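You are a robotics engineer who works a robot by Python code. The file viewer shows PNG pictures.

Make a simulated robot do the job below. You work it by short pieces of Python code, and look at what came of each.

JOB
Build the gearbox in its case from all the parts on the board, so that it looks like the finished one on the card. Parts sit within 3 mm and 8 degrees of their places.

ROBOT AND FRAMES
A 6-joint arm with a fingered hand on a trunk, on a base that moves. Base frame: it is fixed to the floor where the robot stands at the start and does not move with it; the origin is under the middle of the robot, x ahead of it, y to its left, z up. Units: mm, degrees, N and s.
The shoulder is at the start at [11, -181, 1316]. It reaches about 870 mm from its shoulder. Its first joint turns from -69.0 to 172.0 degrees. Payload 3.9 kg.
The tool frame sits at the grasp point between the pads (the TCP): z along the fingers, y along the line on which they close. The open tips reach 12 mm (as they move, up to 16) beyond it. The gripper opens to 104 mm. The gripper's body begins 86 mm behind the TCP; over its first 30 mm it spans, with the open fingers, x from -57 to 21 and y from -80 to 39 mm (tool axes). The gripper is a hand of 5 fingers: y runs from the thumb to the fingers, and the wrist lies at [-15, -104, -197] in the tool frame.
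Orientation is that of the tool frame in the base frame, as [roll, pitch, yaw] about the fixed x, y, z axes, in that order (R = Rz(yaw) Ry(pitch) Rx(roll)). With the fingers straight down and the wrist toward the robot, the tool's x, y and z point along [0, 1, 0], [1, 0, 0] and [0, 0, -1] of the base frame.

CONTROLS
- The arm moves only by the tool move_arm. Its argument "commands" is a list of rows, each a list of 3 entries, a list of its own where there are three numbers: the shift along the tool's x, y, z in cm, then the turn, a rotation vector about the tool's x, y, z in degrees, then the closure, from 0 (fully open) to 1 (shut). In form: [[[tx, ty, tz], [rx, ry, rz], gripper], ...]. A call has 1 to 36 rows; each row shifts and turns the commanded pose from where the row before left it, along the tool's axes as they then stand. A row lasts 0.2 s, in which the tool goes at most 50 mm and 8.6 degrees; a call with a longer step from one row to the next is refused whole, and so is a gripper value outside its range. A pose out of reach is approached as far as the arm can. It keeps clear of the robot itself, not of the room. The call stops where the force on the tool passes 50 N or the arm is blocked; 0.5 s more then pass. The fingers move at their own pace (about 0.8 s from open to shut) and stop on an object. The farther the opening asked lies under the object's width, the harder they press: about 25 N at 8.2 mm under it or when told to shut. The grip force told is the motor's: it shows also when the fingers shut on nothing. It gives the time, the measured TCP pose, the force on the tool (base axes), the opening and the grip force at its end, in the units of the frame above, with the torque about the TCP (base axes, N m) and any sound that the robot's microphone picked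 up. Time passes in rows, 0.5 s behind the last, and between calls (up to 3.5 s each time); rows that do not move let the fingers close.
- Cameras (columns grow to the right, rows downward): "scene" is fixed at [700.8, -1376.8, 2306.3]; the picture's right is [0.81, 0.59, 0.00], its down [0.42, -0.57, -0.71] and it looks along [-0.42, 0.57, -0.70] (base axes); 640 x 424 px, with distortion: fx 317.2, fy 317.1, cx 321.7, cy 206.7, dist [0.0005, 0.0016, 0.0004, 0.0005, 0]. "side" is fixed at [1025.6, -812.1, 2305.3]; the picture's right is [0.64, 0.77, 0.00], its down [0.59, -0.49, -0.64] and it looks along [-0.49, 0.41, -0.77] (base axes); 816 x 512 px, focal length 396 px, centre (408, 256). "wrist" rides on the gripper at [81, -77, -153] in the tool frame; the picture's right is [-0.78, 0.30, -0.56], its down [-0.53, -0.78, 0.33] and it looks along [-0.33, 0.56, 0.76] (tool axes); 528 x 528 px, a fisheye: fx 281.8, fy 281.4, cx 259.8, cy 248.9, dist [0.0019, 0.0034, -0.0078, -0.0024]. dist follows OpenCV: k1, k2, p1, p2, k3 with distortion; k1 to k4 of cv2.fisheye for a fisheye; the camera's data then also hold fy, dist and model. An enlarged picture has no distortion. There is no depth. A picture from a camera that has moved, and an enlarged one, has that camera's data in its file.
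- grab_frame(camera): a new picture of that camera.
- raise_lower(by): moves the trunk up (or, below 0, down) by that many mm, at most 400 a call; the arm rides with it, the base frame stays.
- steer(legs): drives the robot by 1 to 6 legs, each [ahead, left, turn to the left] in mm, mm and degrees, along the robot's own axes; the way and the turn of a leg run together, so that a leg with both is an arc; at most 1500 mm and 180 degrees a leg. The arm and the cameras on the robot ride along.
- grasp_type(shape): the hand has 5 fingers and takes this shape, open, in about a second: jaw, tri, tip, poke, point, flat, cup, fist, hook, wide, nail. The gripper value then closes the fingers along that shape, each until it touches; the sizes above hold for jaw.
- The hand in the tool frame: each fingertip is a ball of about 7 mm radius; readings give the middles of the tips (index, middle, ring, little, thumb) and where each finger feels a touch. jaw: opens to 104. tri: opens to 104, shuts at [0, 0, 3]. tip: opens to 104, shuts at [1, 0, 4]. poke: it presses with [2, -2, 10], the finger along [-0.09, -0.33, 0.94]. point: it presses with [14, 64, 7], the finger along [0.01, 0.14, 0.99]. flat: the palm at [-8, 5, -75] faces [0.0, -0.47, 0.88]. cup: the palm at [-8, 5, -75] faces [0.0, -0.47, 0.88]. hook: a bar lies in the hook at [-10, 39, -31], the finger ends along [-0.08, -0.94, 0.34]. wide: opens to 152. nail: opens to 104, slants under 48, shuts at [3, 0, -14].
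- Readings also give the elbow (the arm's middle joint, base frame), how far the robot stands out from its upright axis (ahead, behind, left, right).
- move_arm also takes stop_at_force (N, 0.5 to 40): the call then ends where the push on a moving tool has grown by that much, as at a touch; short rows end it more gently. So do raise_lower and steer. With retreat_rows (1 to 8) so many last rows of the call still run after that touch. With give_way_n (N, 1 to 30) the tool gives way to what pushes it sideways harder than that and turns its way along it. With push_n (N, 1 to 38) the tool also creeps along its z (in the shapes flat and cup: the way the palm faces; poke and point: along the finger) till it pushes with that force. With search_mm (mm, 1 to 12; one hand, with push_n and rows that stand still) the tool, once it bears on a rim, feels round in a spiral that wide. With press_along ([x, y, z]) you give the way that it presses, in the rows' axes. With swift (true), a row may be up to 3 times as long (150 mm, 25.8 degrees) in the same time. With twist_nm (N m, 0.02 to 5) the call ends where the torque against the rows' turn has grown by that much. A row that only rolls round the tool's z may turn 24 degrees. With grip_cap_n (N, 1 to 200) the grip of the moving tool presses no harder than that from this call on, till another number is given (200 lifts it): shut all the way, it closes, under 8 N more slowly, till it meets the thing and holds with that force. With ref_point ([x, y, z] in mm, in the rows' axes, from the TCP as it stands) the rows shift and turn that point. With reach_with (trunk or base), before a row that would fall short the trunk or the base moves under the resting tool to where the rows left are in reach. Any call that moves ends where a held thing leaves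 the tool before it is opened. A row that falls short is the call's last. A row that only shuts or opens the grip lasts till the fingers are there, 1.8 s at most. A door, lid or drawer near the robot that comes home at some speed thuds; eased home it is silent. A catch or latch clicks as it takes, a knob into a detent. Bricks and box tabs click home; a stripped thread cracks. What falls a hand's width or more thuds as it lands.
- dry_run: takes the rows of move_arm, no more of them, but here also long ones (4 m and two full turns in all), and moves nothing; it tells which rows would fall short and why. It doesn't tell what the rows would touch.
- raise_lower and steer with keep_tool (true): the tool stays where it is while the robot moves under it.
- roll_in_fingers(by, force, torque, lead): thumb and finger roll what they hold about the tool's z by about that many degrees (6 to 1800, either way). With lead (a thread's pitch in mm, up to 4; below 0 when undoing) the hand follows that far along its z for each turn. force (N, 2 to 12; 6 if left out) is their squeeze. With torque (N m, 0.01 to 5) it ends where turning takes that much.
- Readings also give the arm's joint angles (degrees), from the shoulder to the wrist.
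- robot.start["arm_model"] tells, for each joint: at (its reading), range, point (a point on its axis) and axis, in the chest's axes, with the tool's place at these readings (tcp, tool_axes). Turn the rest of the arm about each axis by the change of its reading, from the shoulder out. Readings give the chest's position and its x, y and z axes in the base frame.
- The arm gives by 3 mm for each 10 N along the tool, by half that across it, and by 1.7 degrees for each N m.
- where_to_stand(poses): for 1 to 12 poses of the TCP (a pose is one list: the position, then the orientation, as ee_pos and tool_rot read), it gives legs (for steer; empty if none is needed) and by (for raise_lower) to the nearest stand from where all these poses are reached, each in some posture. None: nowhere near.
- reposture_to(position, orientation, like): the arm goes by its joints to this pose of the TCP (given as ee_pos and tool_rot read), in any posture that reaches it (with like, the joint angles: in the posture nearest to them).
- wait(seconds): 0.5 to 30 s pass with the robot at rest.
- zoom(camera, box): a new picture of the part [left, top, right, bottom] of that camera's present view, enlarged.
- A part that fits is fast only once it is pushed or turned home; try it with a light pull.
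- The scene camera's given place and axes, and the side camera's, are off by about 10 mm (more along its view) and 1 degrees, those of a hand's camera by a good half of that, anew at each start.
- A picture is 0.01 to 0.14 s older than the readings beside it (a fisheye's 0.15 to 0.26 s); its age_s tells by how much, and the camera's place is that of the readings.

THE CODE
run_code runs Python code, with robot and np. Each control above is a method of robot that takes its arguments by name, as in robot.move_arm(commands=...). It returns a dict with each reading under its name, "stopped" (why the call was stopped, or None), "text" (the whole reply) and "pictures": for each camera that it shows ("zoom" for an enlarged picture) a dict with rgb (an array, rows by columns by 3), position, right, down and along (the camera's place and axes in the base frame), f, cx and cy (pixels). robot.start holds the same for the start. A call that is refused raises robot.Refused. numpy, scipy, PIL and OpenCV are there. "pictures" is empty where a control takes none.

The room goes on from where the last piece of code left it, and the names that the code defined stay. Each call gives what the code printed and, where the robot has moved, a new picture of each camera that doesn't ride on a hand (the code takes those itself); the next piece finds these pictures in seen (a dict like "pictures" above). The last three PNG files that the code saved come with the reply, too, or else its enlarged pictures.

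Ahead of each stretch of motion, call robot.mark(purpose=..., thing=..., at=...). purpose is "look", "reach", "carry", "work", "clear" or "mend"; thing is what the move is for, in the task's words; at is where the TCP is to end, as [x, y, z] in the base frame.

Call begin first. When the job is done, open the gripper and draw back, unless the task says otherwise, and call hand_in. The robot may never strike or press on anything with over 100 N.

Request:
begin()

```text
The code runs in /workdir/runs/start0.
time_s: 0.0
ee_pos: [387.0, -214.8, 1065.9]
tool_rot: [179.9, 0.0, 90.0]
wrist_force: [-0.5, -0.3, -1.0]
torque: [0.01, -0.03, 0.01]
gripper_width: 103.8
grasp_force: 0.1
shape: jaw
fingertips: [[5.8, 58.1, 2.9], [-11.0, 58.5, 4.1], [-27.9, 58.8, -0.2], [-42.9, 57.0, -19.0], [0.5, -58.8, 2.3]]
joint angles: [-36.3, 132.0, 0.0, 143.9, 17.5, -44.2, 120.3]
elbow: [167.8, -426.1, 1473.9]
trunk travel left (down, up): [-418.0, 39.0]
robot x, y, heading: [-3.5, 1.0, -0.1]
stands out: [463.0, 284.0, 284.0, 512.0]
chest position: [-27.4, -3.6, 1316.5]
chest axes: [[1.0, 0.0, -0.0054], [0.0, 1.0, 0.0031], [0.0054, -0.0031, 1.0]]
at 0 s; pictures: scene, side
```

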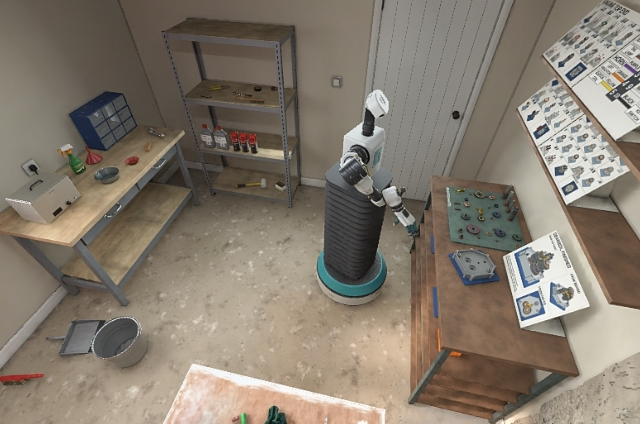

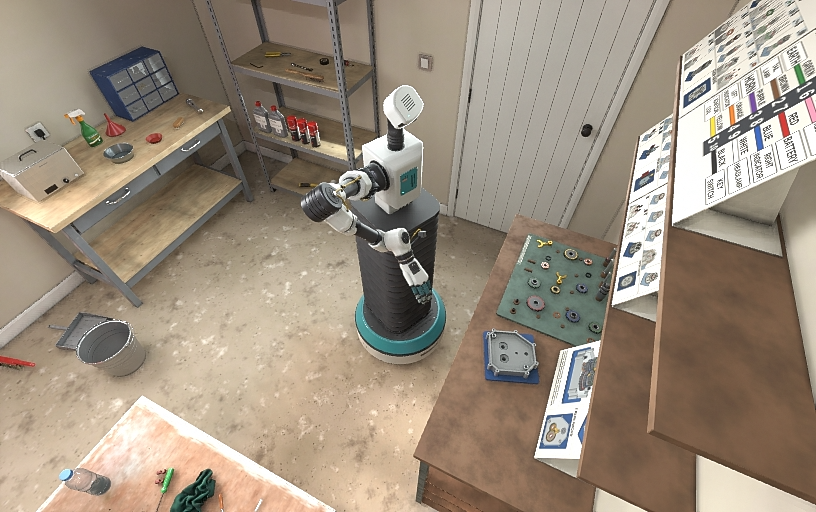

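```python
from PIL import Image
import cv2, json
print(robot.start.keys())
print(robot.start['arm_model'])
def save(p,name,scale=1):
    im=Image.fromarray(np.asarray(p['rgb']).astype(np.uint8))
    if scale!=1: im=im.resize((int(im.width*scale),int(im.height*scale)),Image.LANCZOS)
    im.save(name)
r=robot.zoom(camera='scene',box=[495,225,595,335]); p=r['pictures']['zoom']; print({k:v for k,v in p.items() if k!='rgb'}, p['rgb'].shape); save(p,'card.png')
r=robot.zoom(camera='scene',box=[435,175,535,255]); p=r['pictures']['zoom']; save(p,'board_scene.png')
r=robot.zoom(camera='side',box=[490,225,626,361]); p=r['pictures']['zoom']; save(p,'board_side.png');print(p['rgb'].shape)
```

```text
dict_keys(['stopped', 'text', 'time_s', 'ee_pos', 'tool_rot', 'wrist_force', 'torque', 'gripper_width', 'grasp_force', 'shape', 'fingertips', 'joint angles', 'elbow', 'trunk travel left (down, up)', 'robot x, y, heading', 'stands out', 'chest position', 'chest axes', 'pictures', 'arm_model'])
{'at': [-36.33, 131.96, 0.0, 143.94, 17.52, -44.22, 120.35], 'range': [[-66.0, 170.0], [-23.0, 147.0], [0.0, 0.0], [2.0, 144.0], [-164.0, 164.0], [-115.0, 115.0], [-172.0, 172.0]], 'point': [[39.4, -107.6, 1.4], [39.4, -177.3, 1.6], [78.7, -250.9, 55.3], [194.4, -422.9, 163.0], [235.8, -377.9, 82.0], [310.0, -223.2, -47.8], [343.4, -223.4, -91.5]], 'axis': [[0.0, -1.0, 0.0031], [-0.8059, 0.0018, 0.592], [0.0, 0.0, 0.0], [0.4402, 0.6705, 0.5972], [0.1544, 0.5987, -0.786], [0.686, 0.5075, 0.5214], [0.6065, -0.0031, -0.795]], 'slides': [False, False, False, False, False, False, False], 'tcp': [415.6, -209.0, -244.4], 'tool_axes': [[-0.0002, 1.0, -0.0041], [1.0, 0.0002, 0.0059], [0.0059, -0.0041, -1.0]]}
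{'position': array([  700.8, -1376.8,  2306.3]), 'right': array([0.8071, 0.5904, 0.    ]), 'down': array([ 0.4159, -0.5686, -0.7097]), 'along': array([-0.419 ,  0.5729, -0.7045]), 'f': 1218.4, 'cx': -535.9, 'cy': -69.9, 'age_s': 0.043} (422, 640, 3)
(512, 816, 3)
at 0 s; pictures: card.png, board_scene.png, board_side.png
```

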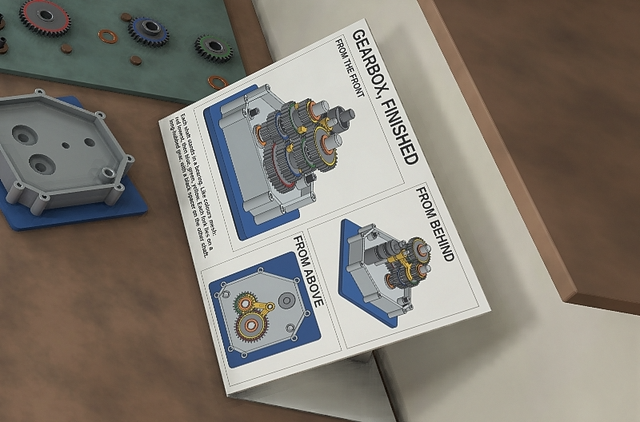

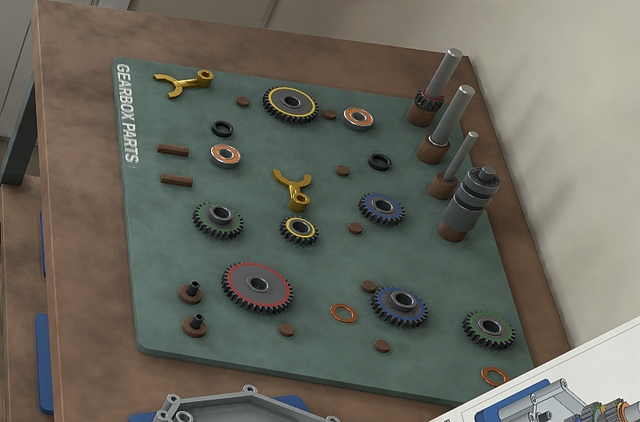

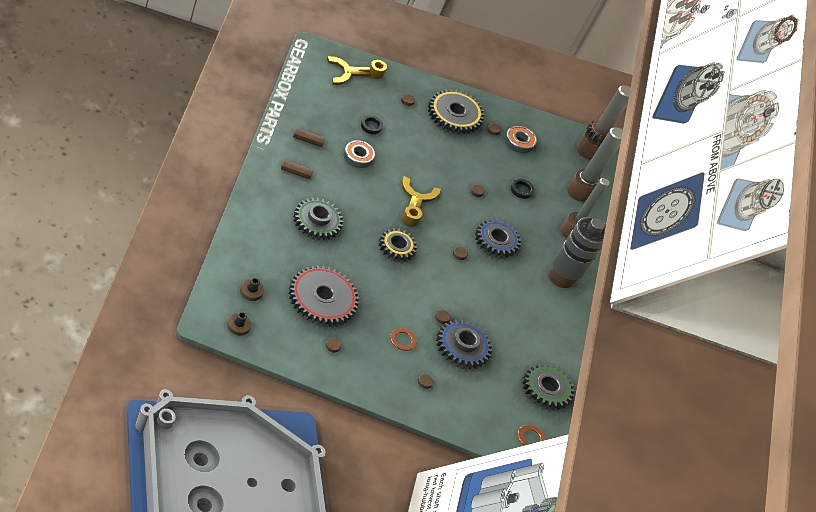

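```python
def Z(cam,box,name=None,scale=1,rot=0):
    r=robot.zoom(camera=cam,box=box); p=r['pictures']['zoom']
    if name:
        im=Image.fromarray(np.asarray(p['rgb']).astype(np.uint8))
        if scale!=1: im=im.resize((int(im.width*scale),int(im.height*scale)),Image.LANCZOS)
        if rot: im=im.rotate(rot,expand=True,resample=Image.BICUBIC)
        im.save(name)
    return p
pA=Z('scene',[500,228,580,288],'cardA.png',2,90)
pB=Z('scene',[510,270,595,330],'cardB.png',2,90)
pC=Z('side',[520,335,620,470],'cardC.png',2,0)
print(pA['f'],pB['f'],pC['f'])
```

```text
2235.4 2232.3 1501.3
at 0 s; pictures: cardA.png, cardB.png, cardC.png
```

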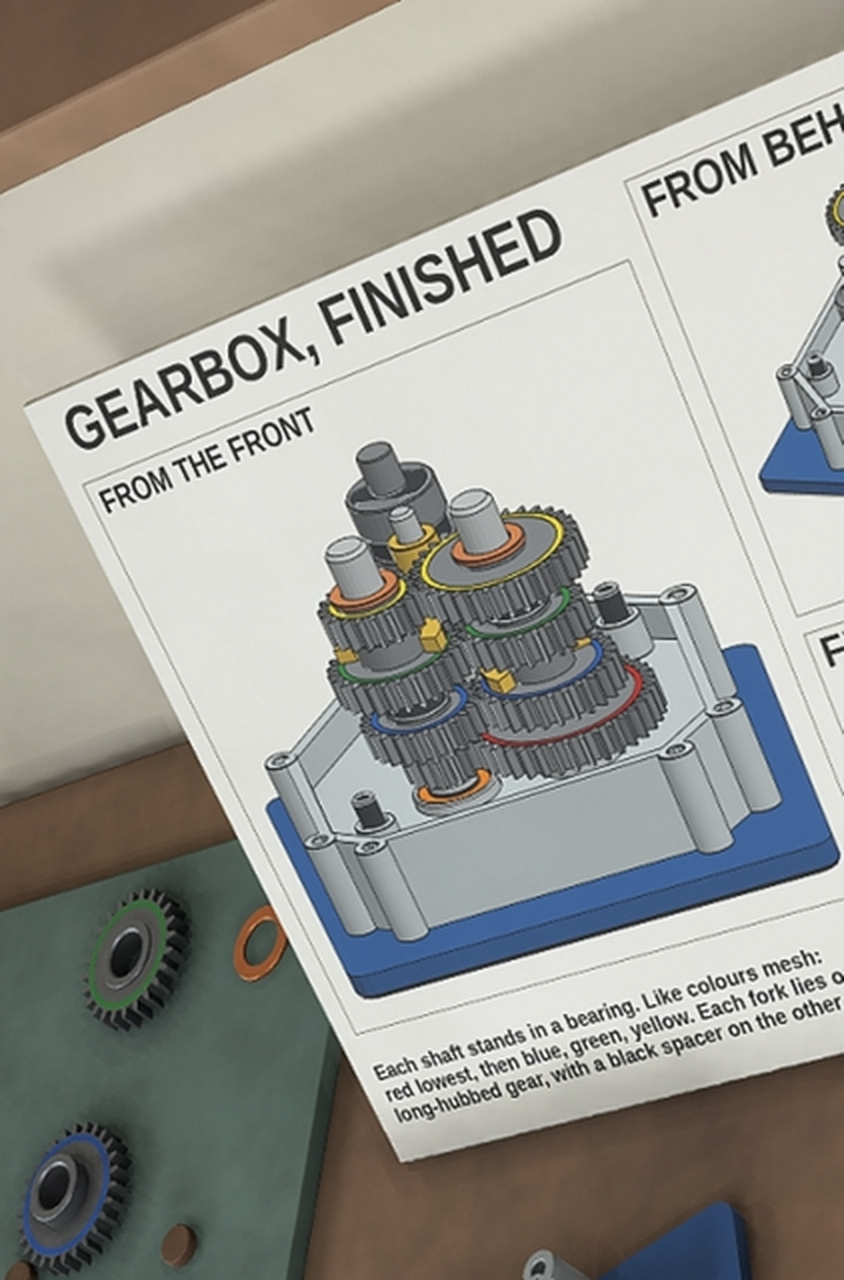

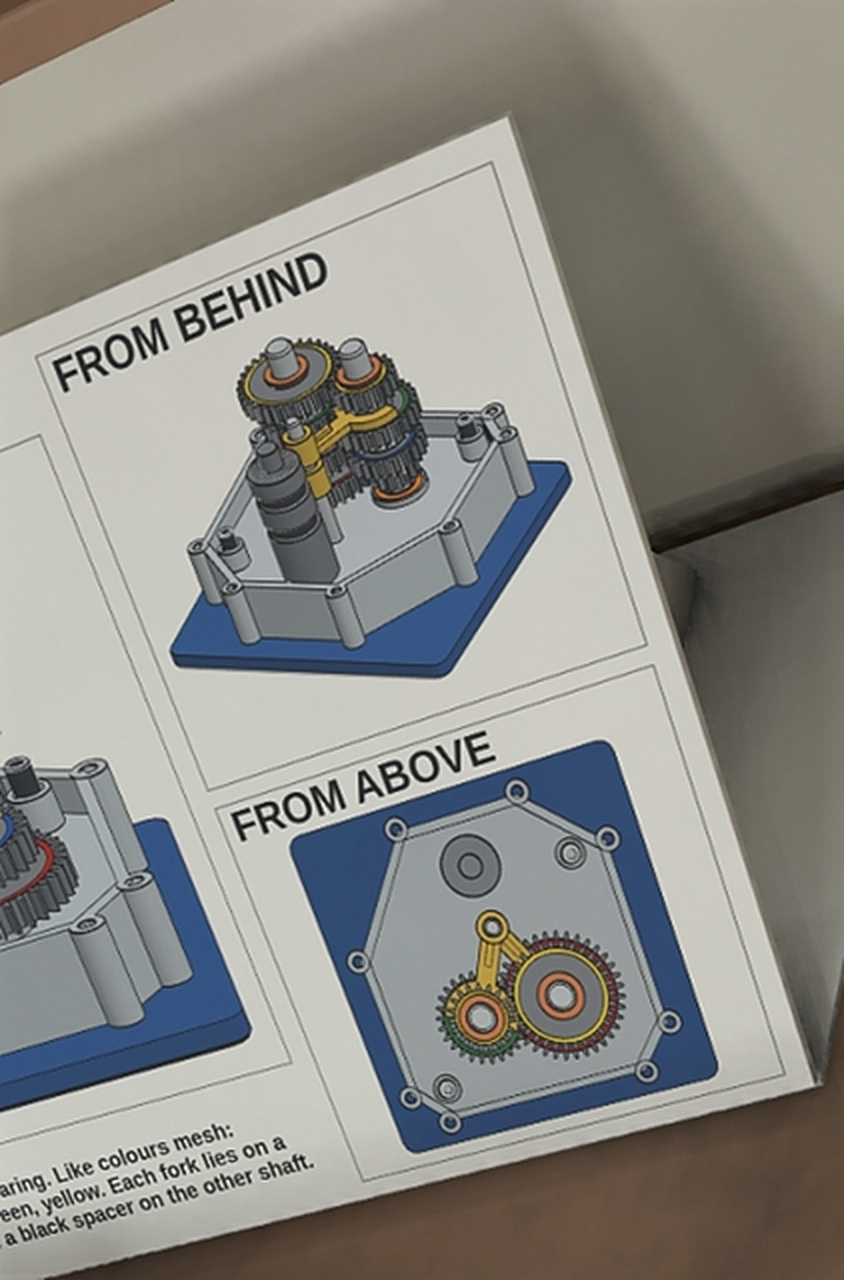

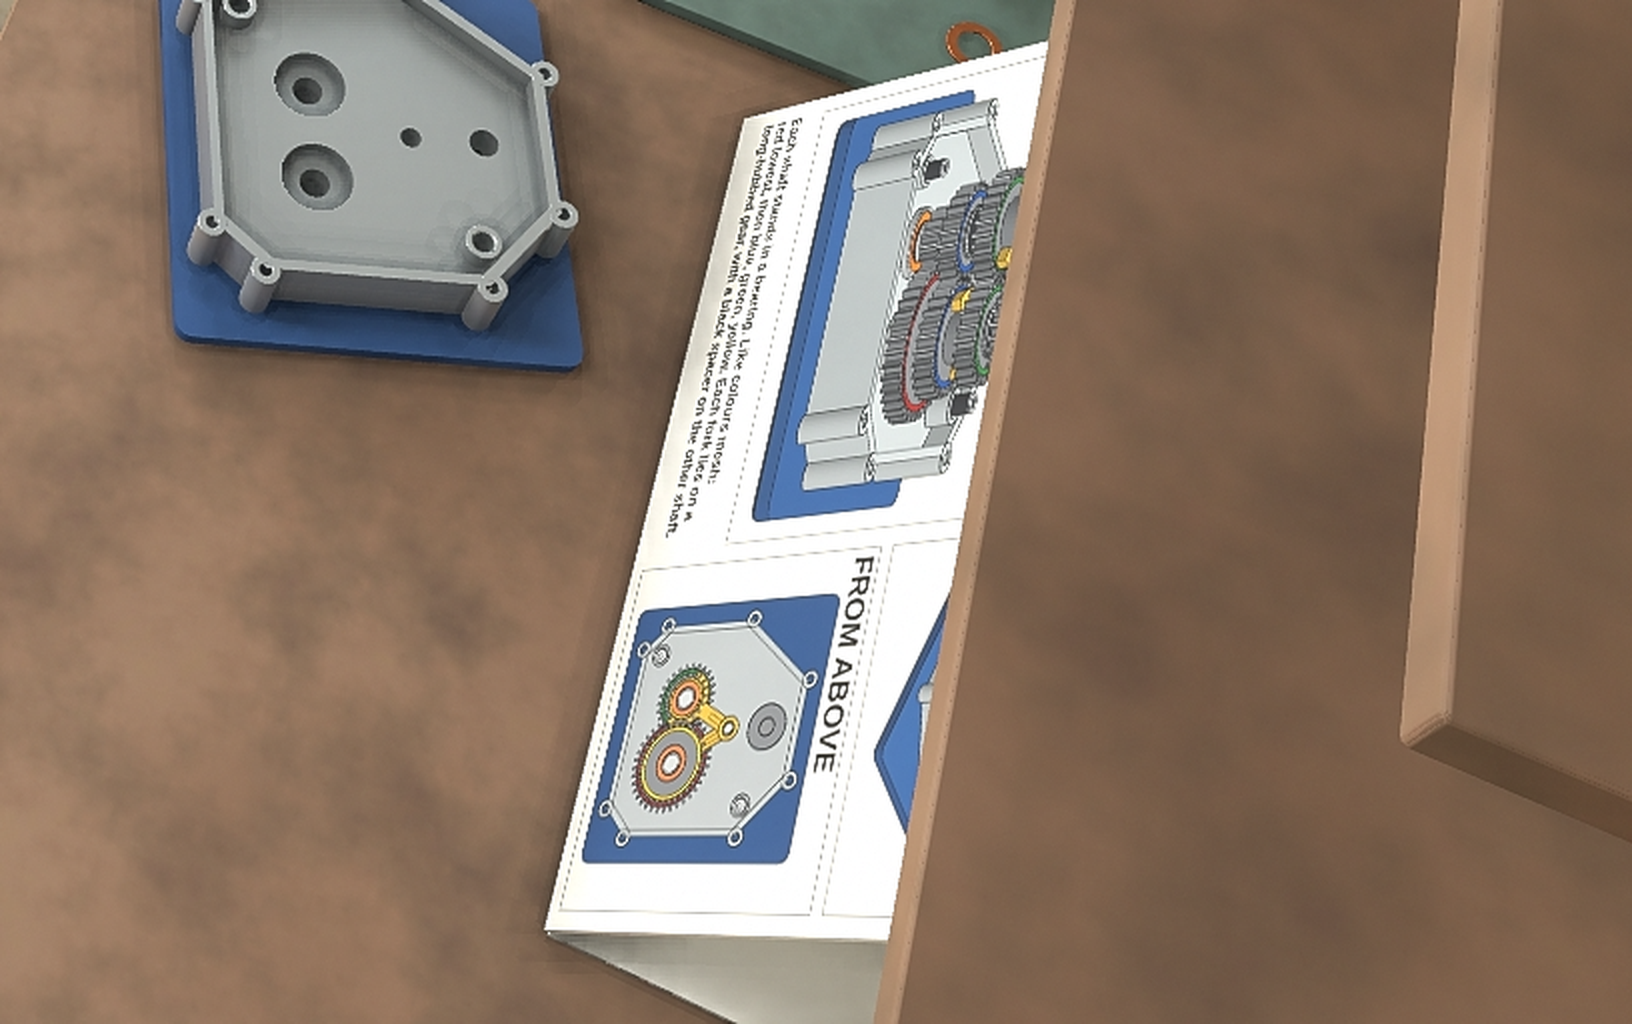

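```python
pA=Z('scene',[524,245,560,278],'cardA.png',2,70)
pB=Z('scene',[548,280,580,312],'cardB.png',2,70)
pC=Z('scene',[514,290,548,322],'cardC.png',2,75)
print(pA['f'],pB['f'],pC['f'])
```

```text
4057.2 4193.5 4193.5
at 0 s; pictures: cardA.png, cardB.png, cardC.png
```

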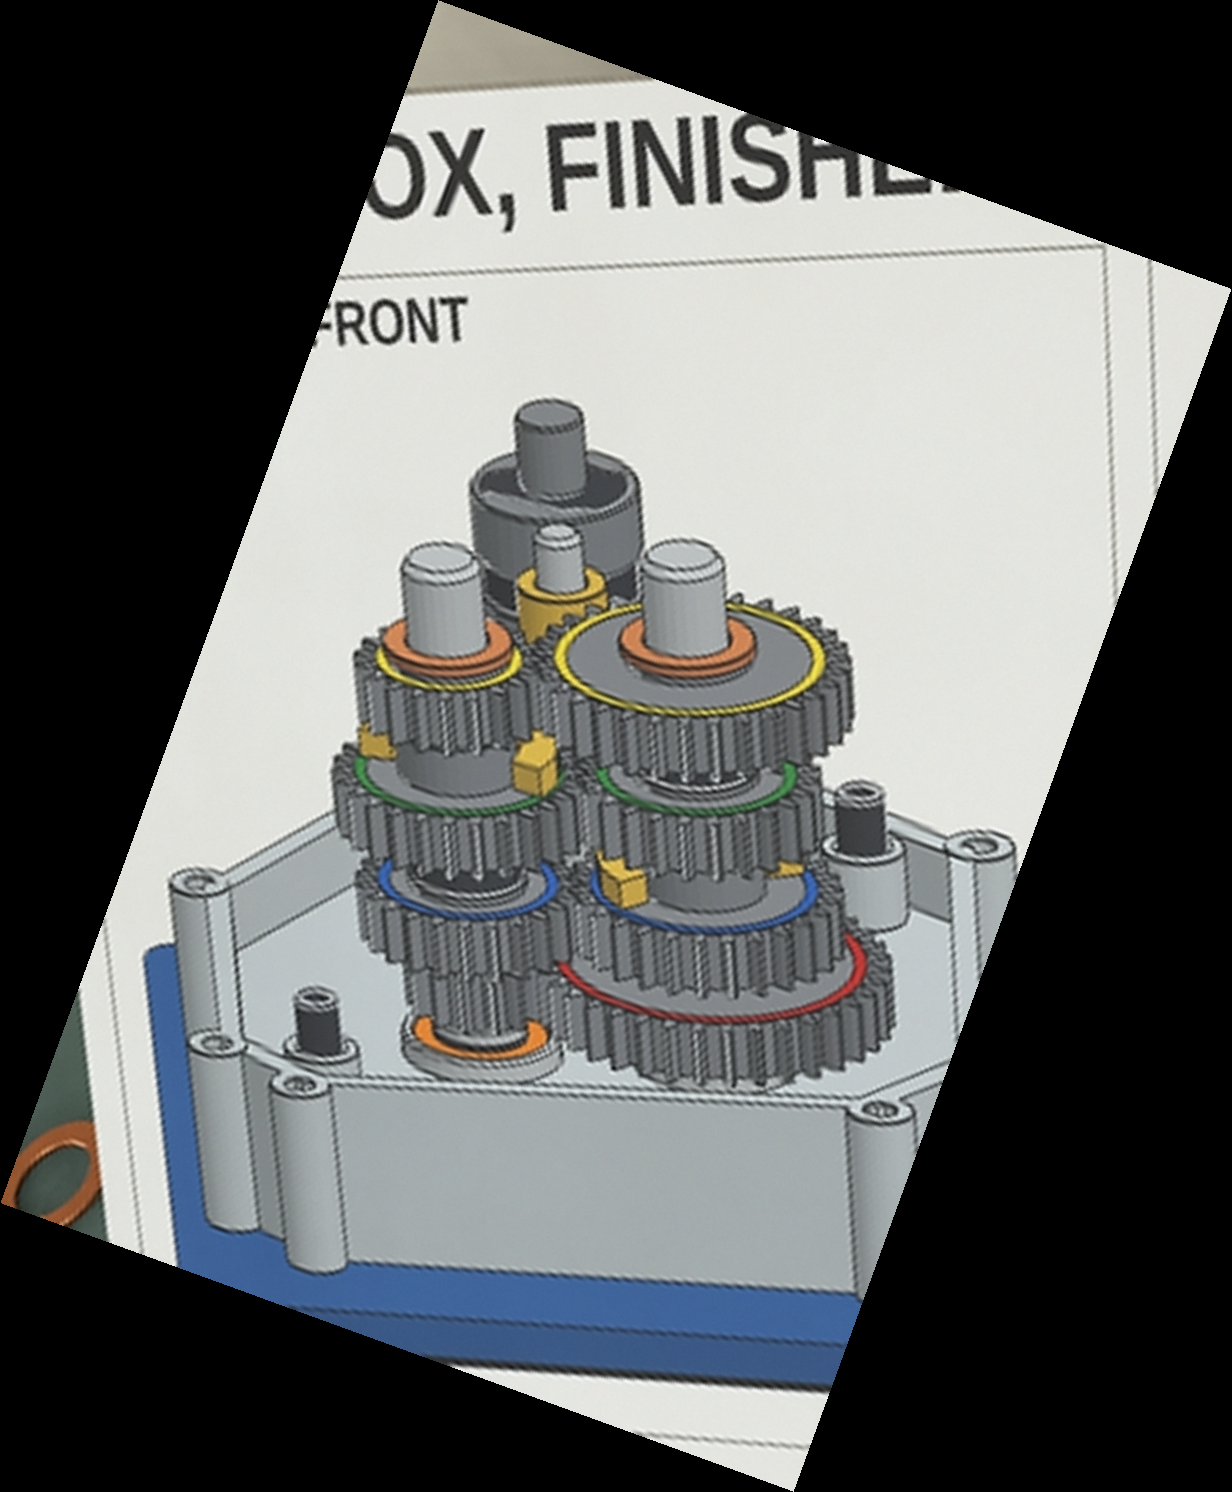

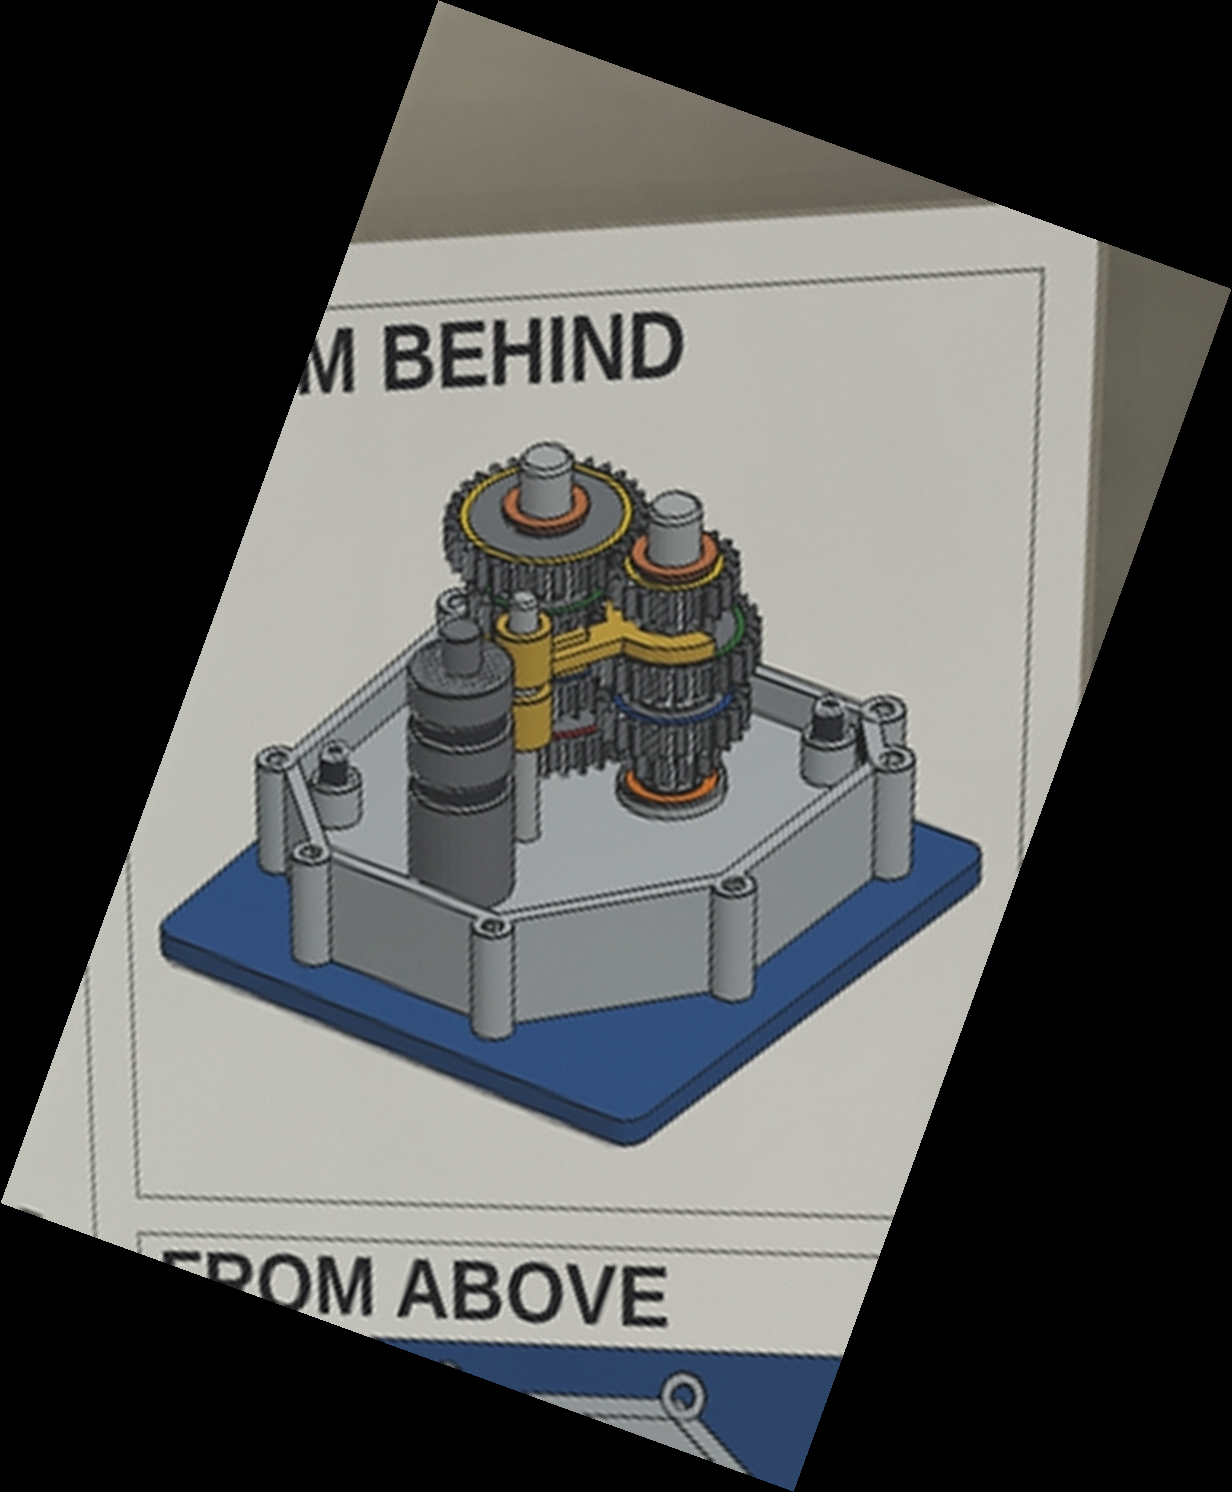

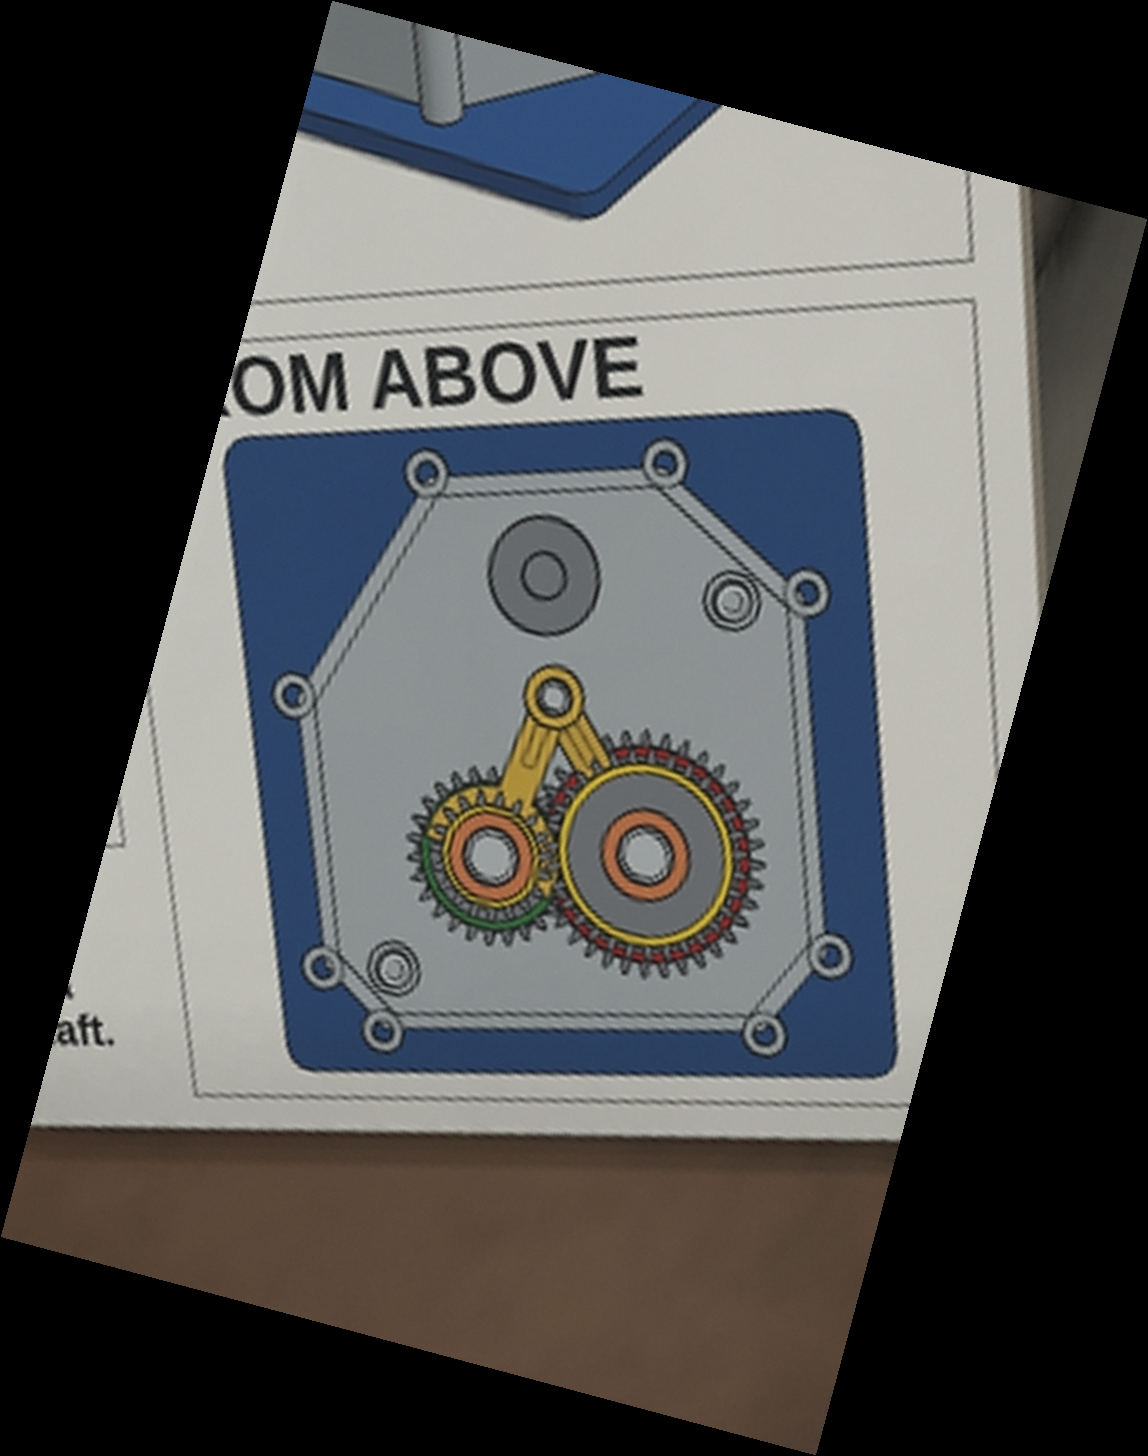

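```python
S1=Z('side',[520,230,580,280],'a.png',2)
S2=Z('side',[500,270,570,325],'b.png',2)
S3=Z('side',[555,280,625,345],'c.png',2)
print(S1['f'],S2['f'],S3['f'])
```

```text
4053.4 3684.9 3118.0
at 0 s; pictures: a.png, b.png, c.png
```

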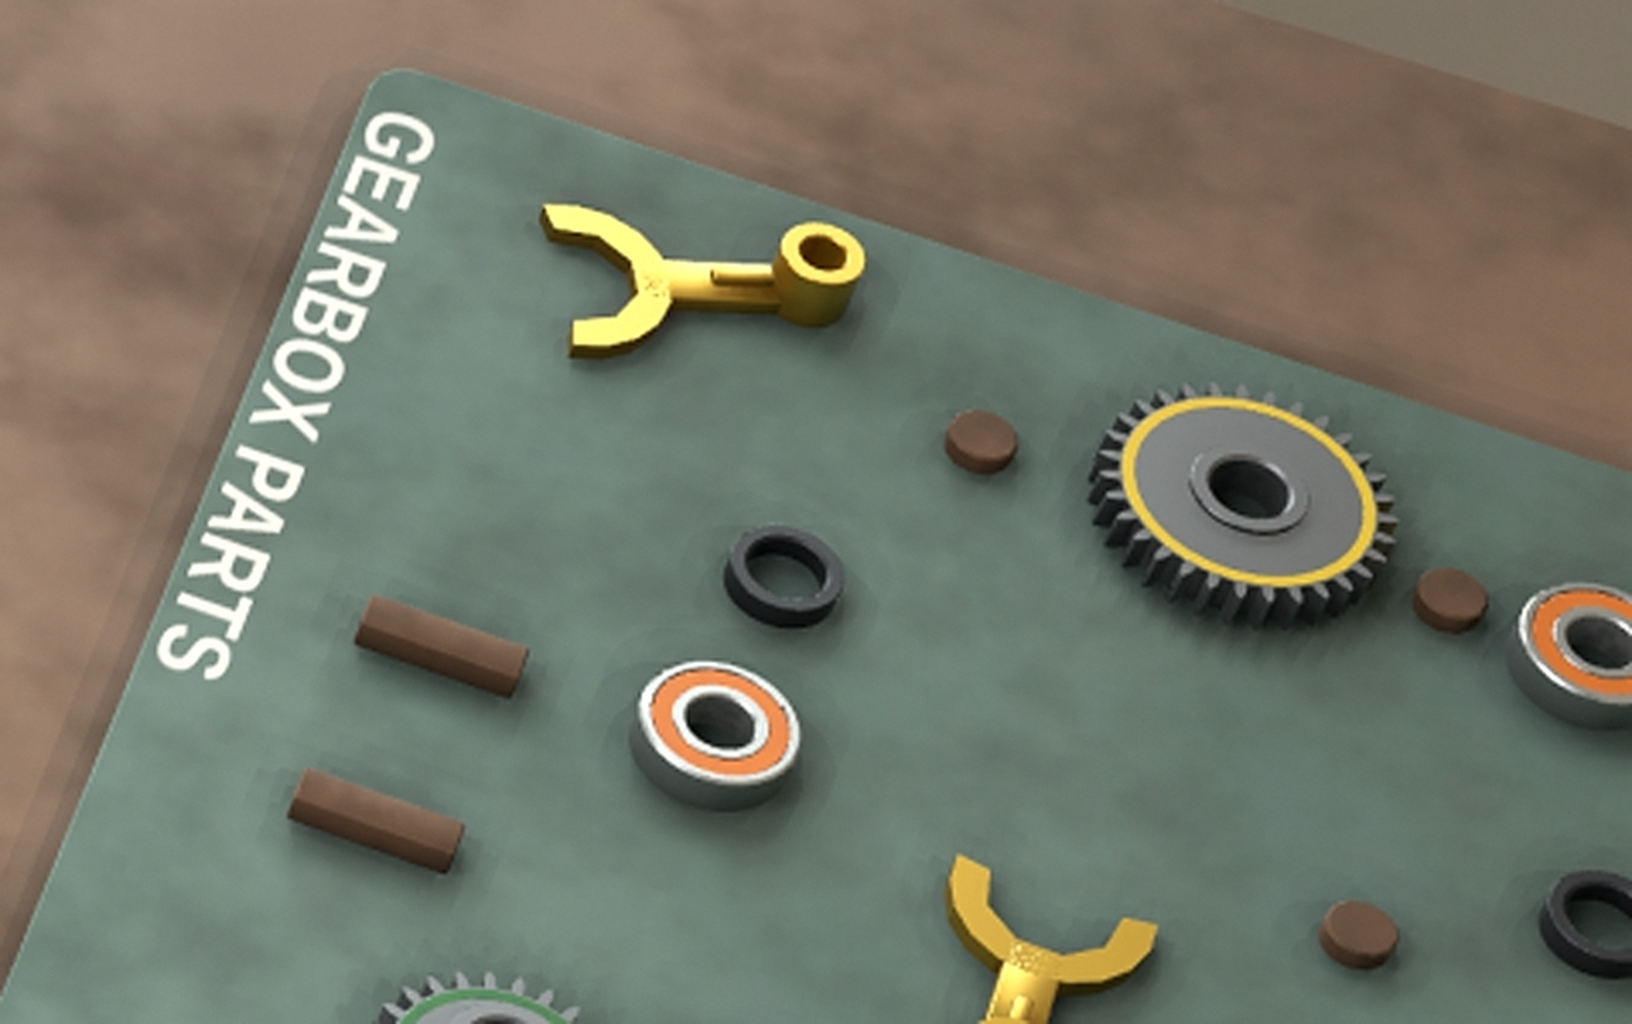

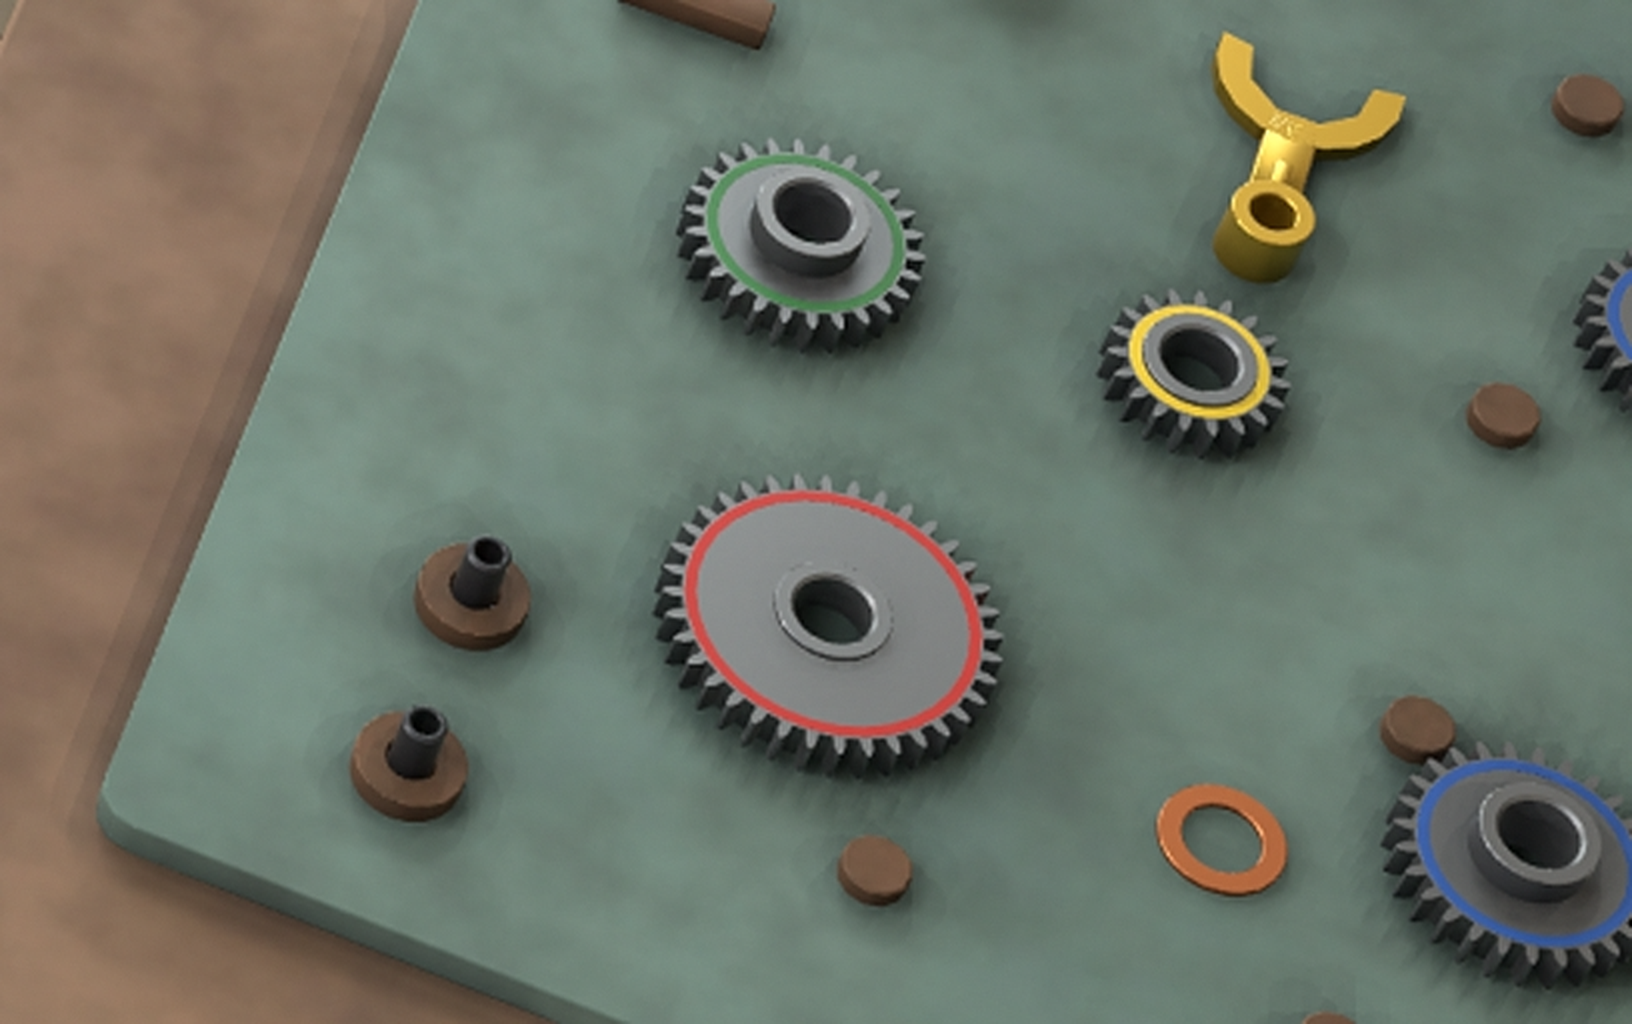

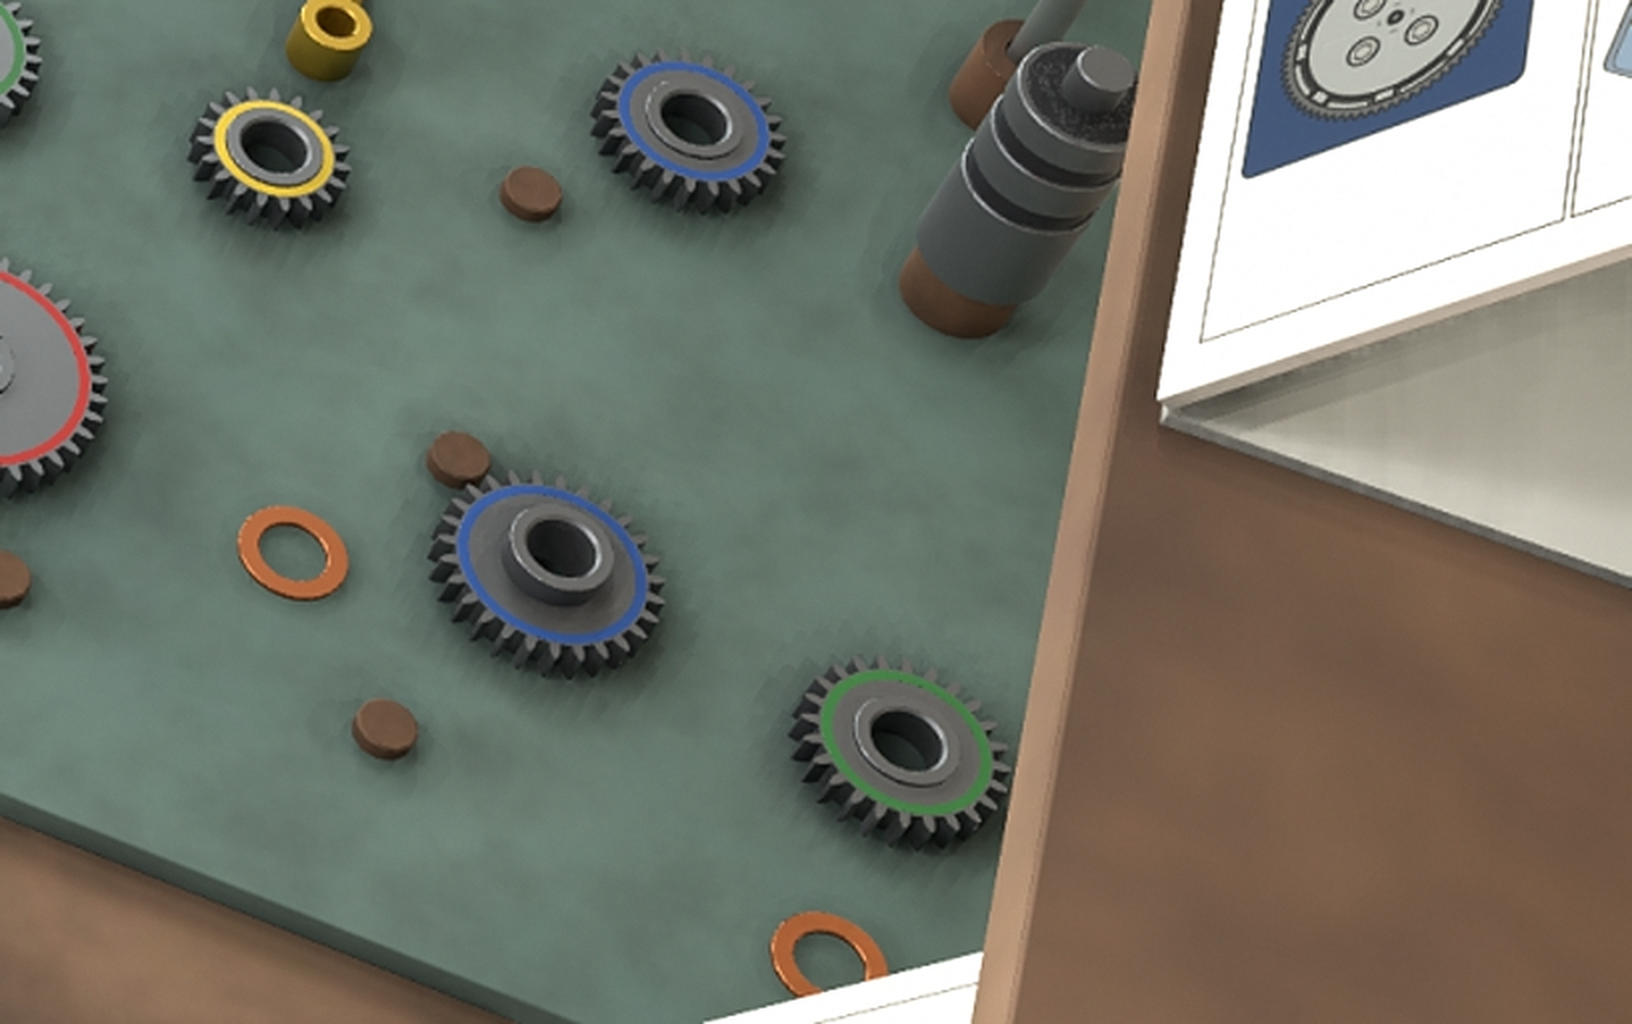

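```python
S4=Z('scene',[490,180,530,226],'a.png',2)
S5=Z('side',[475,322,548,388],'b.png',2)
S6=Z('scene',[444,243,506,290],'c.png',2)
print(S4['f'],S5['f'],S6['f'])
```

```text
2913.6 3070.8 2852.2
at 0 s; pictures: a.png, b.png, c.png
```

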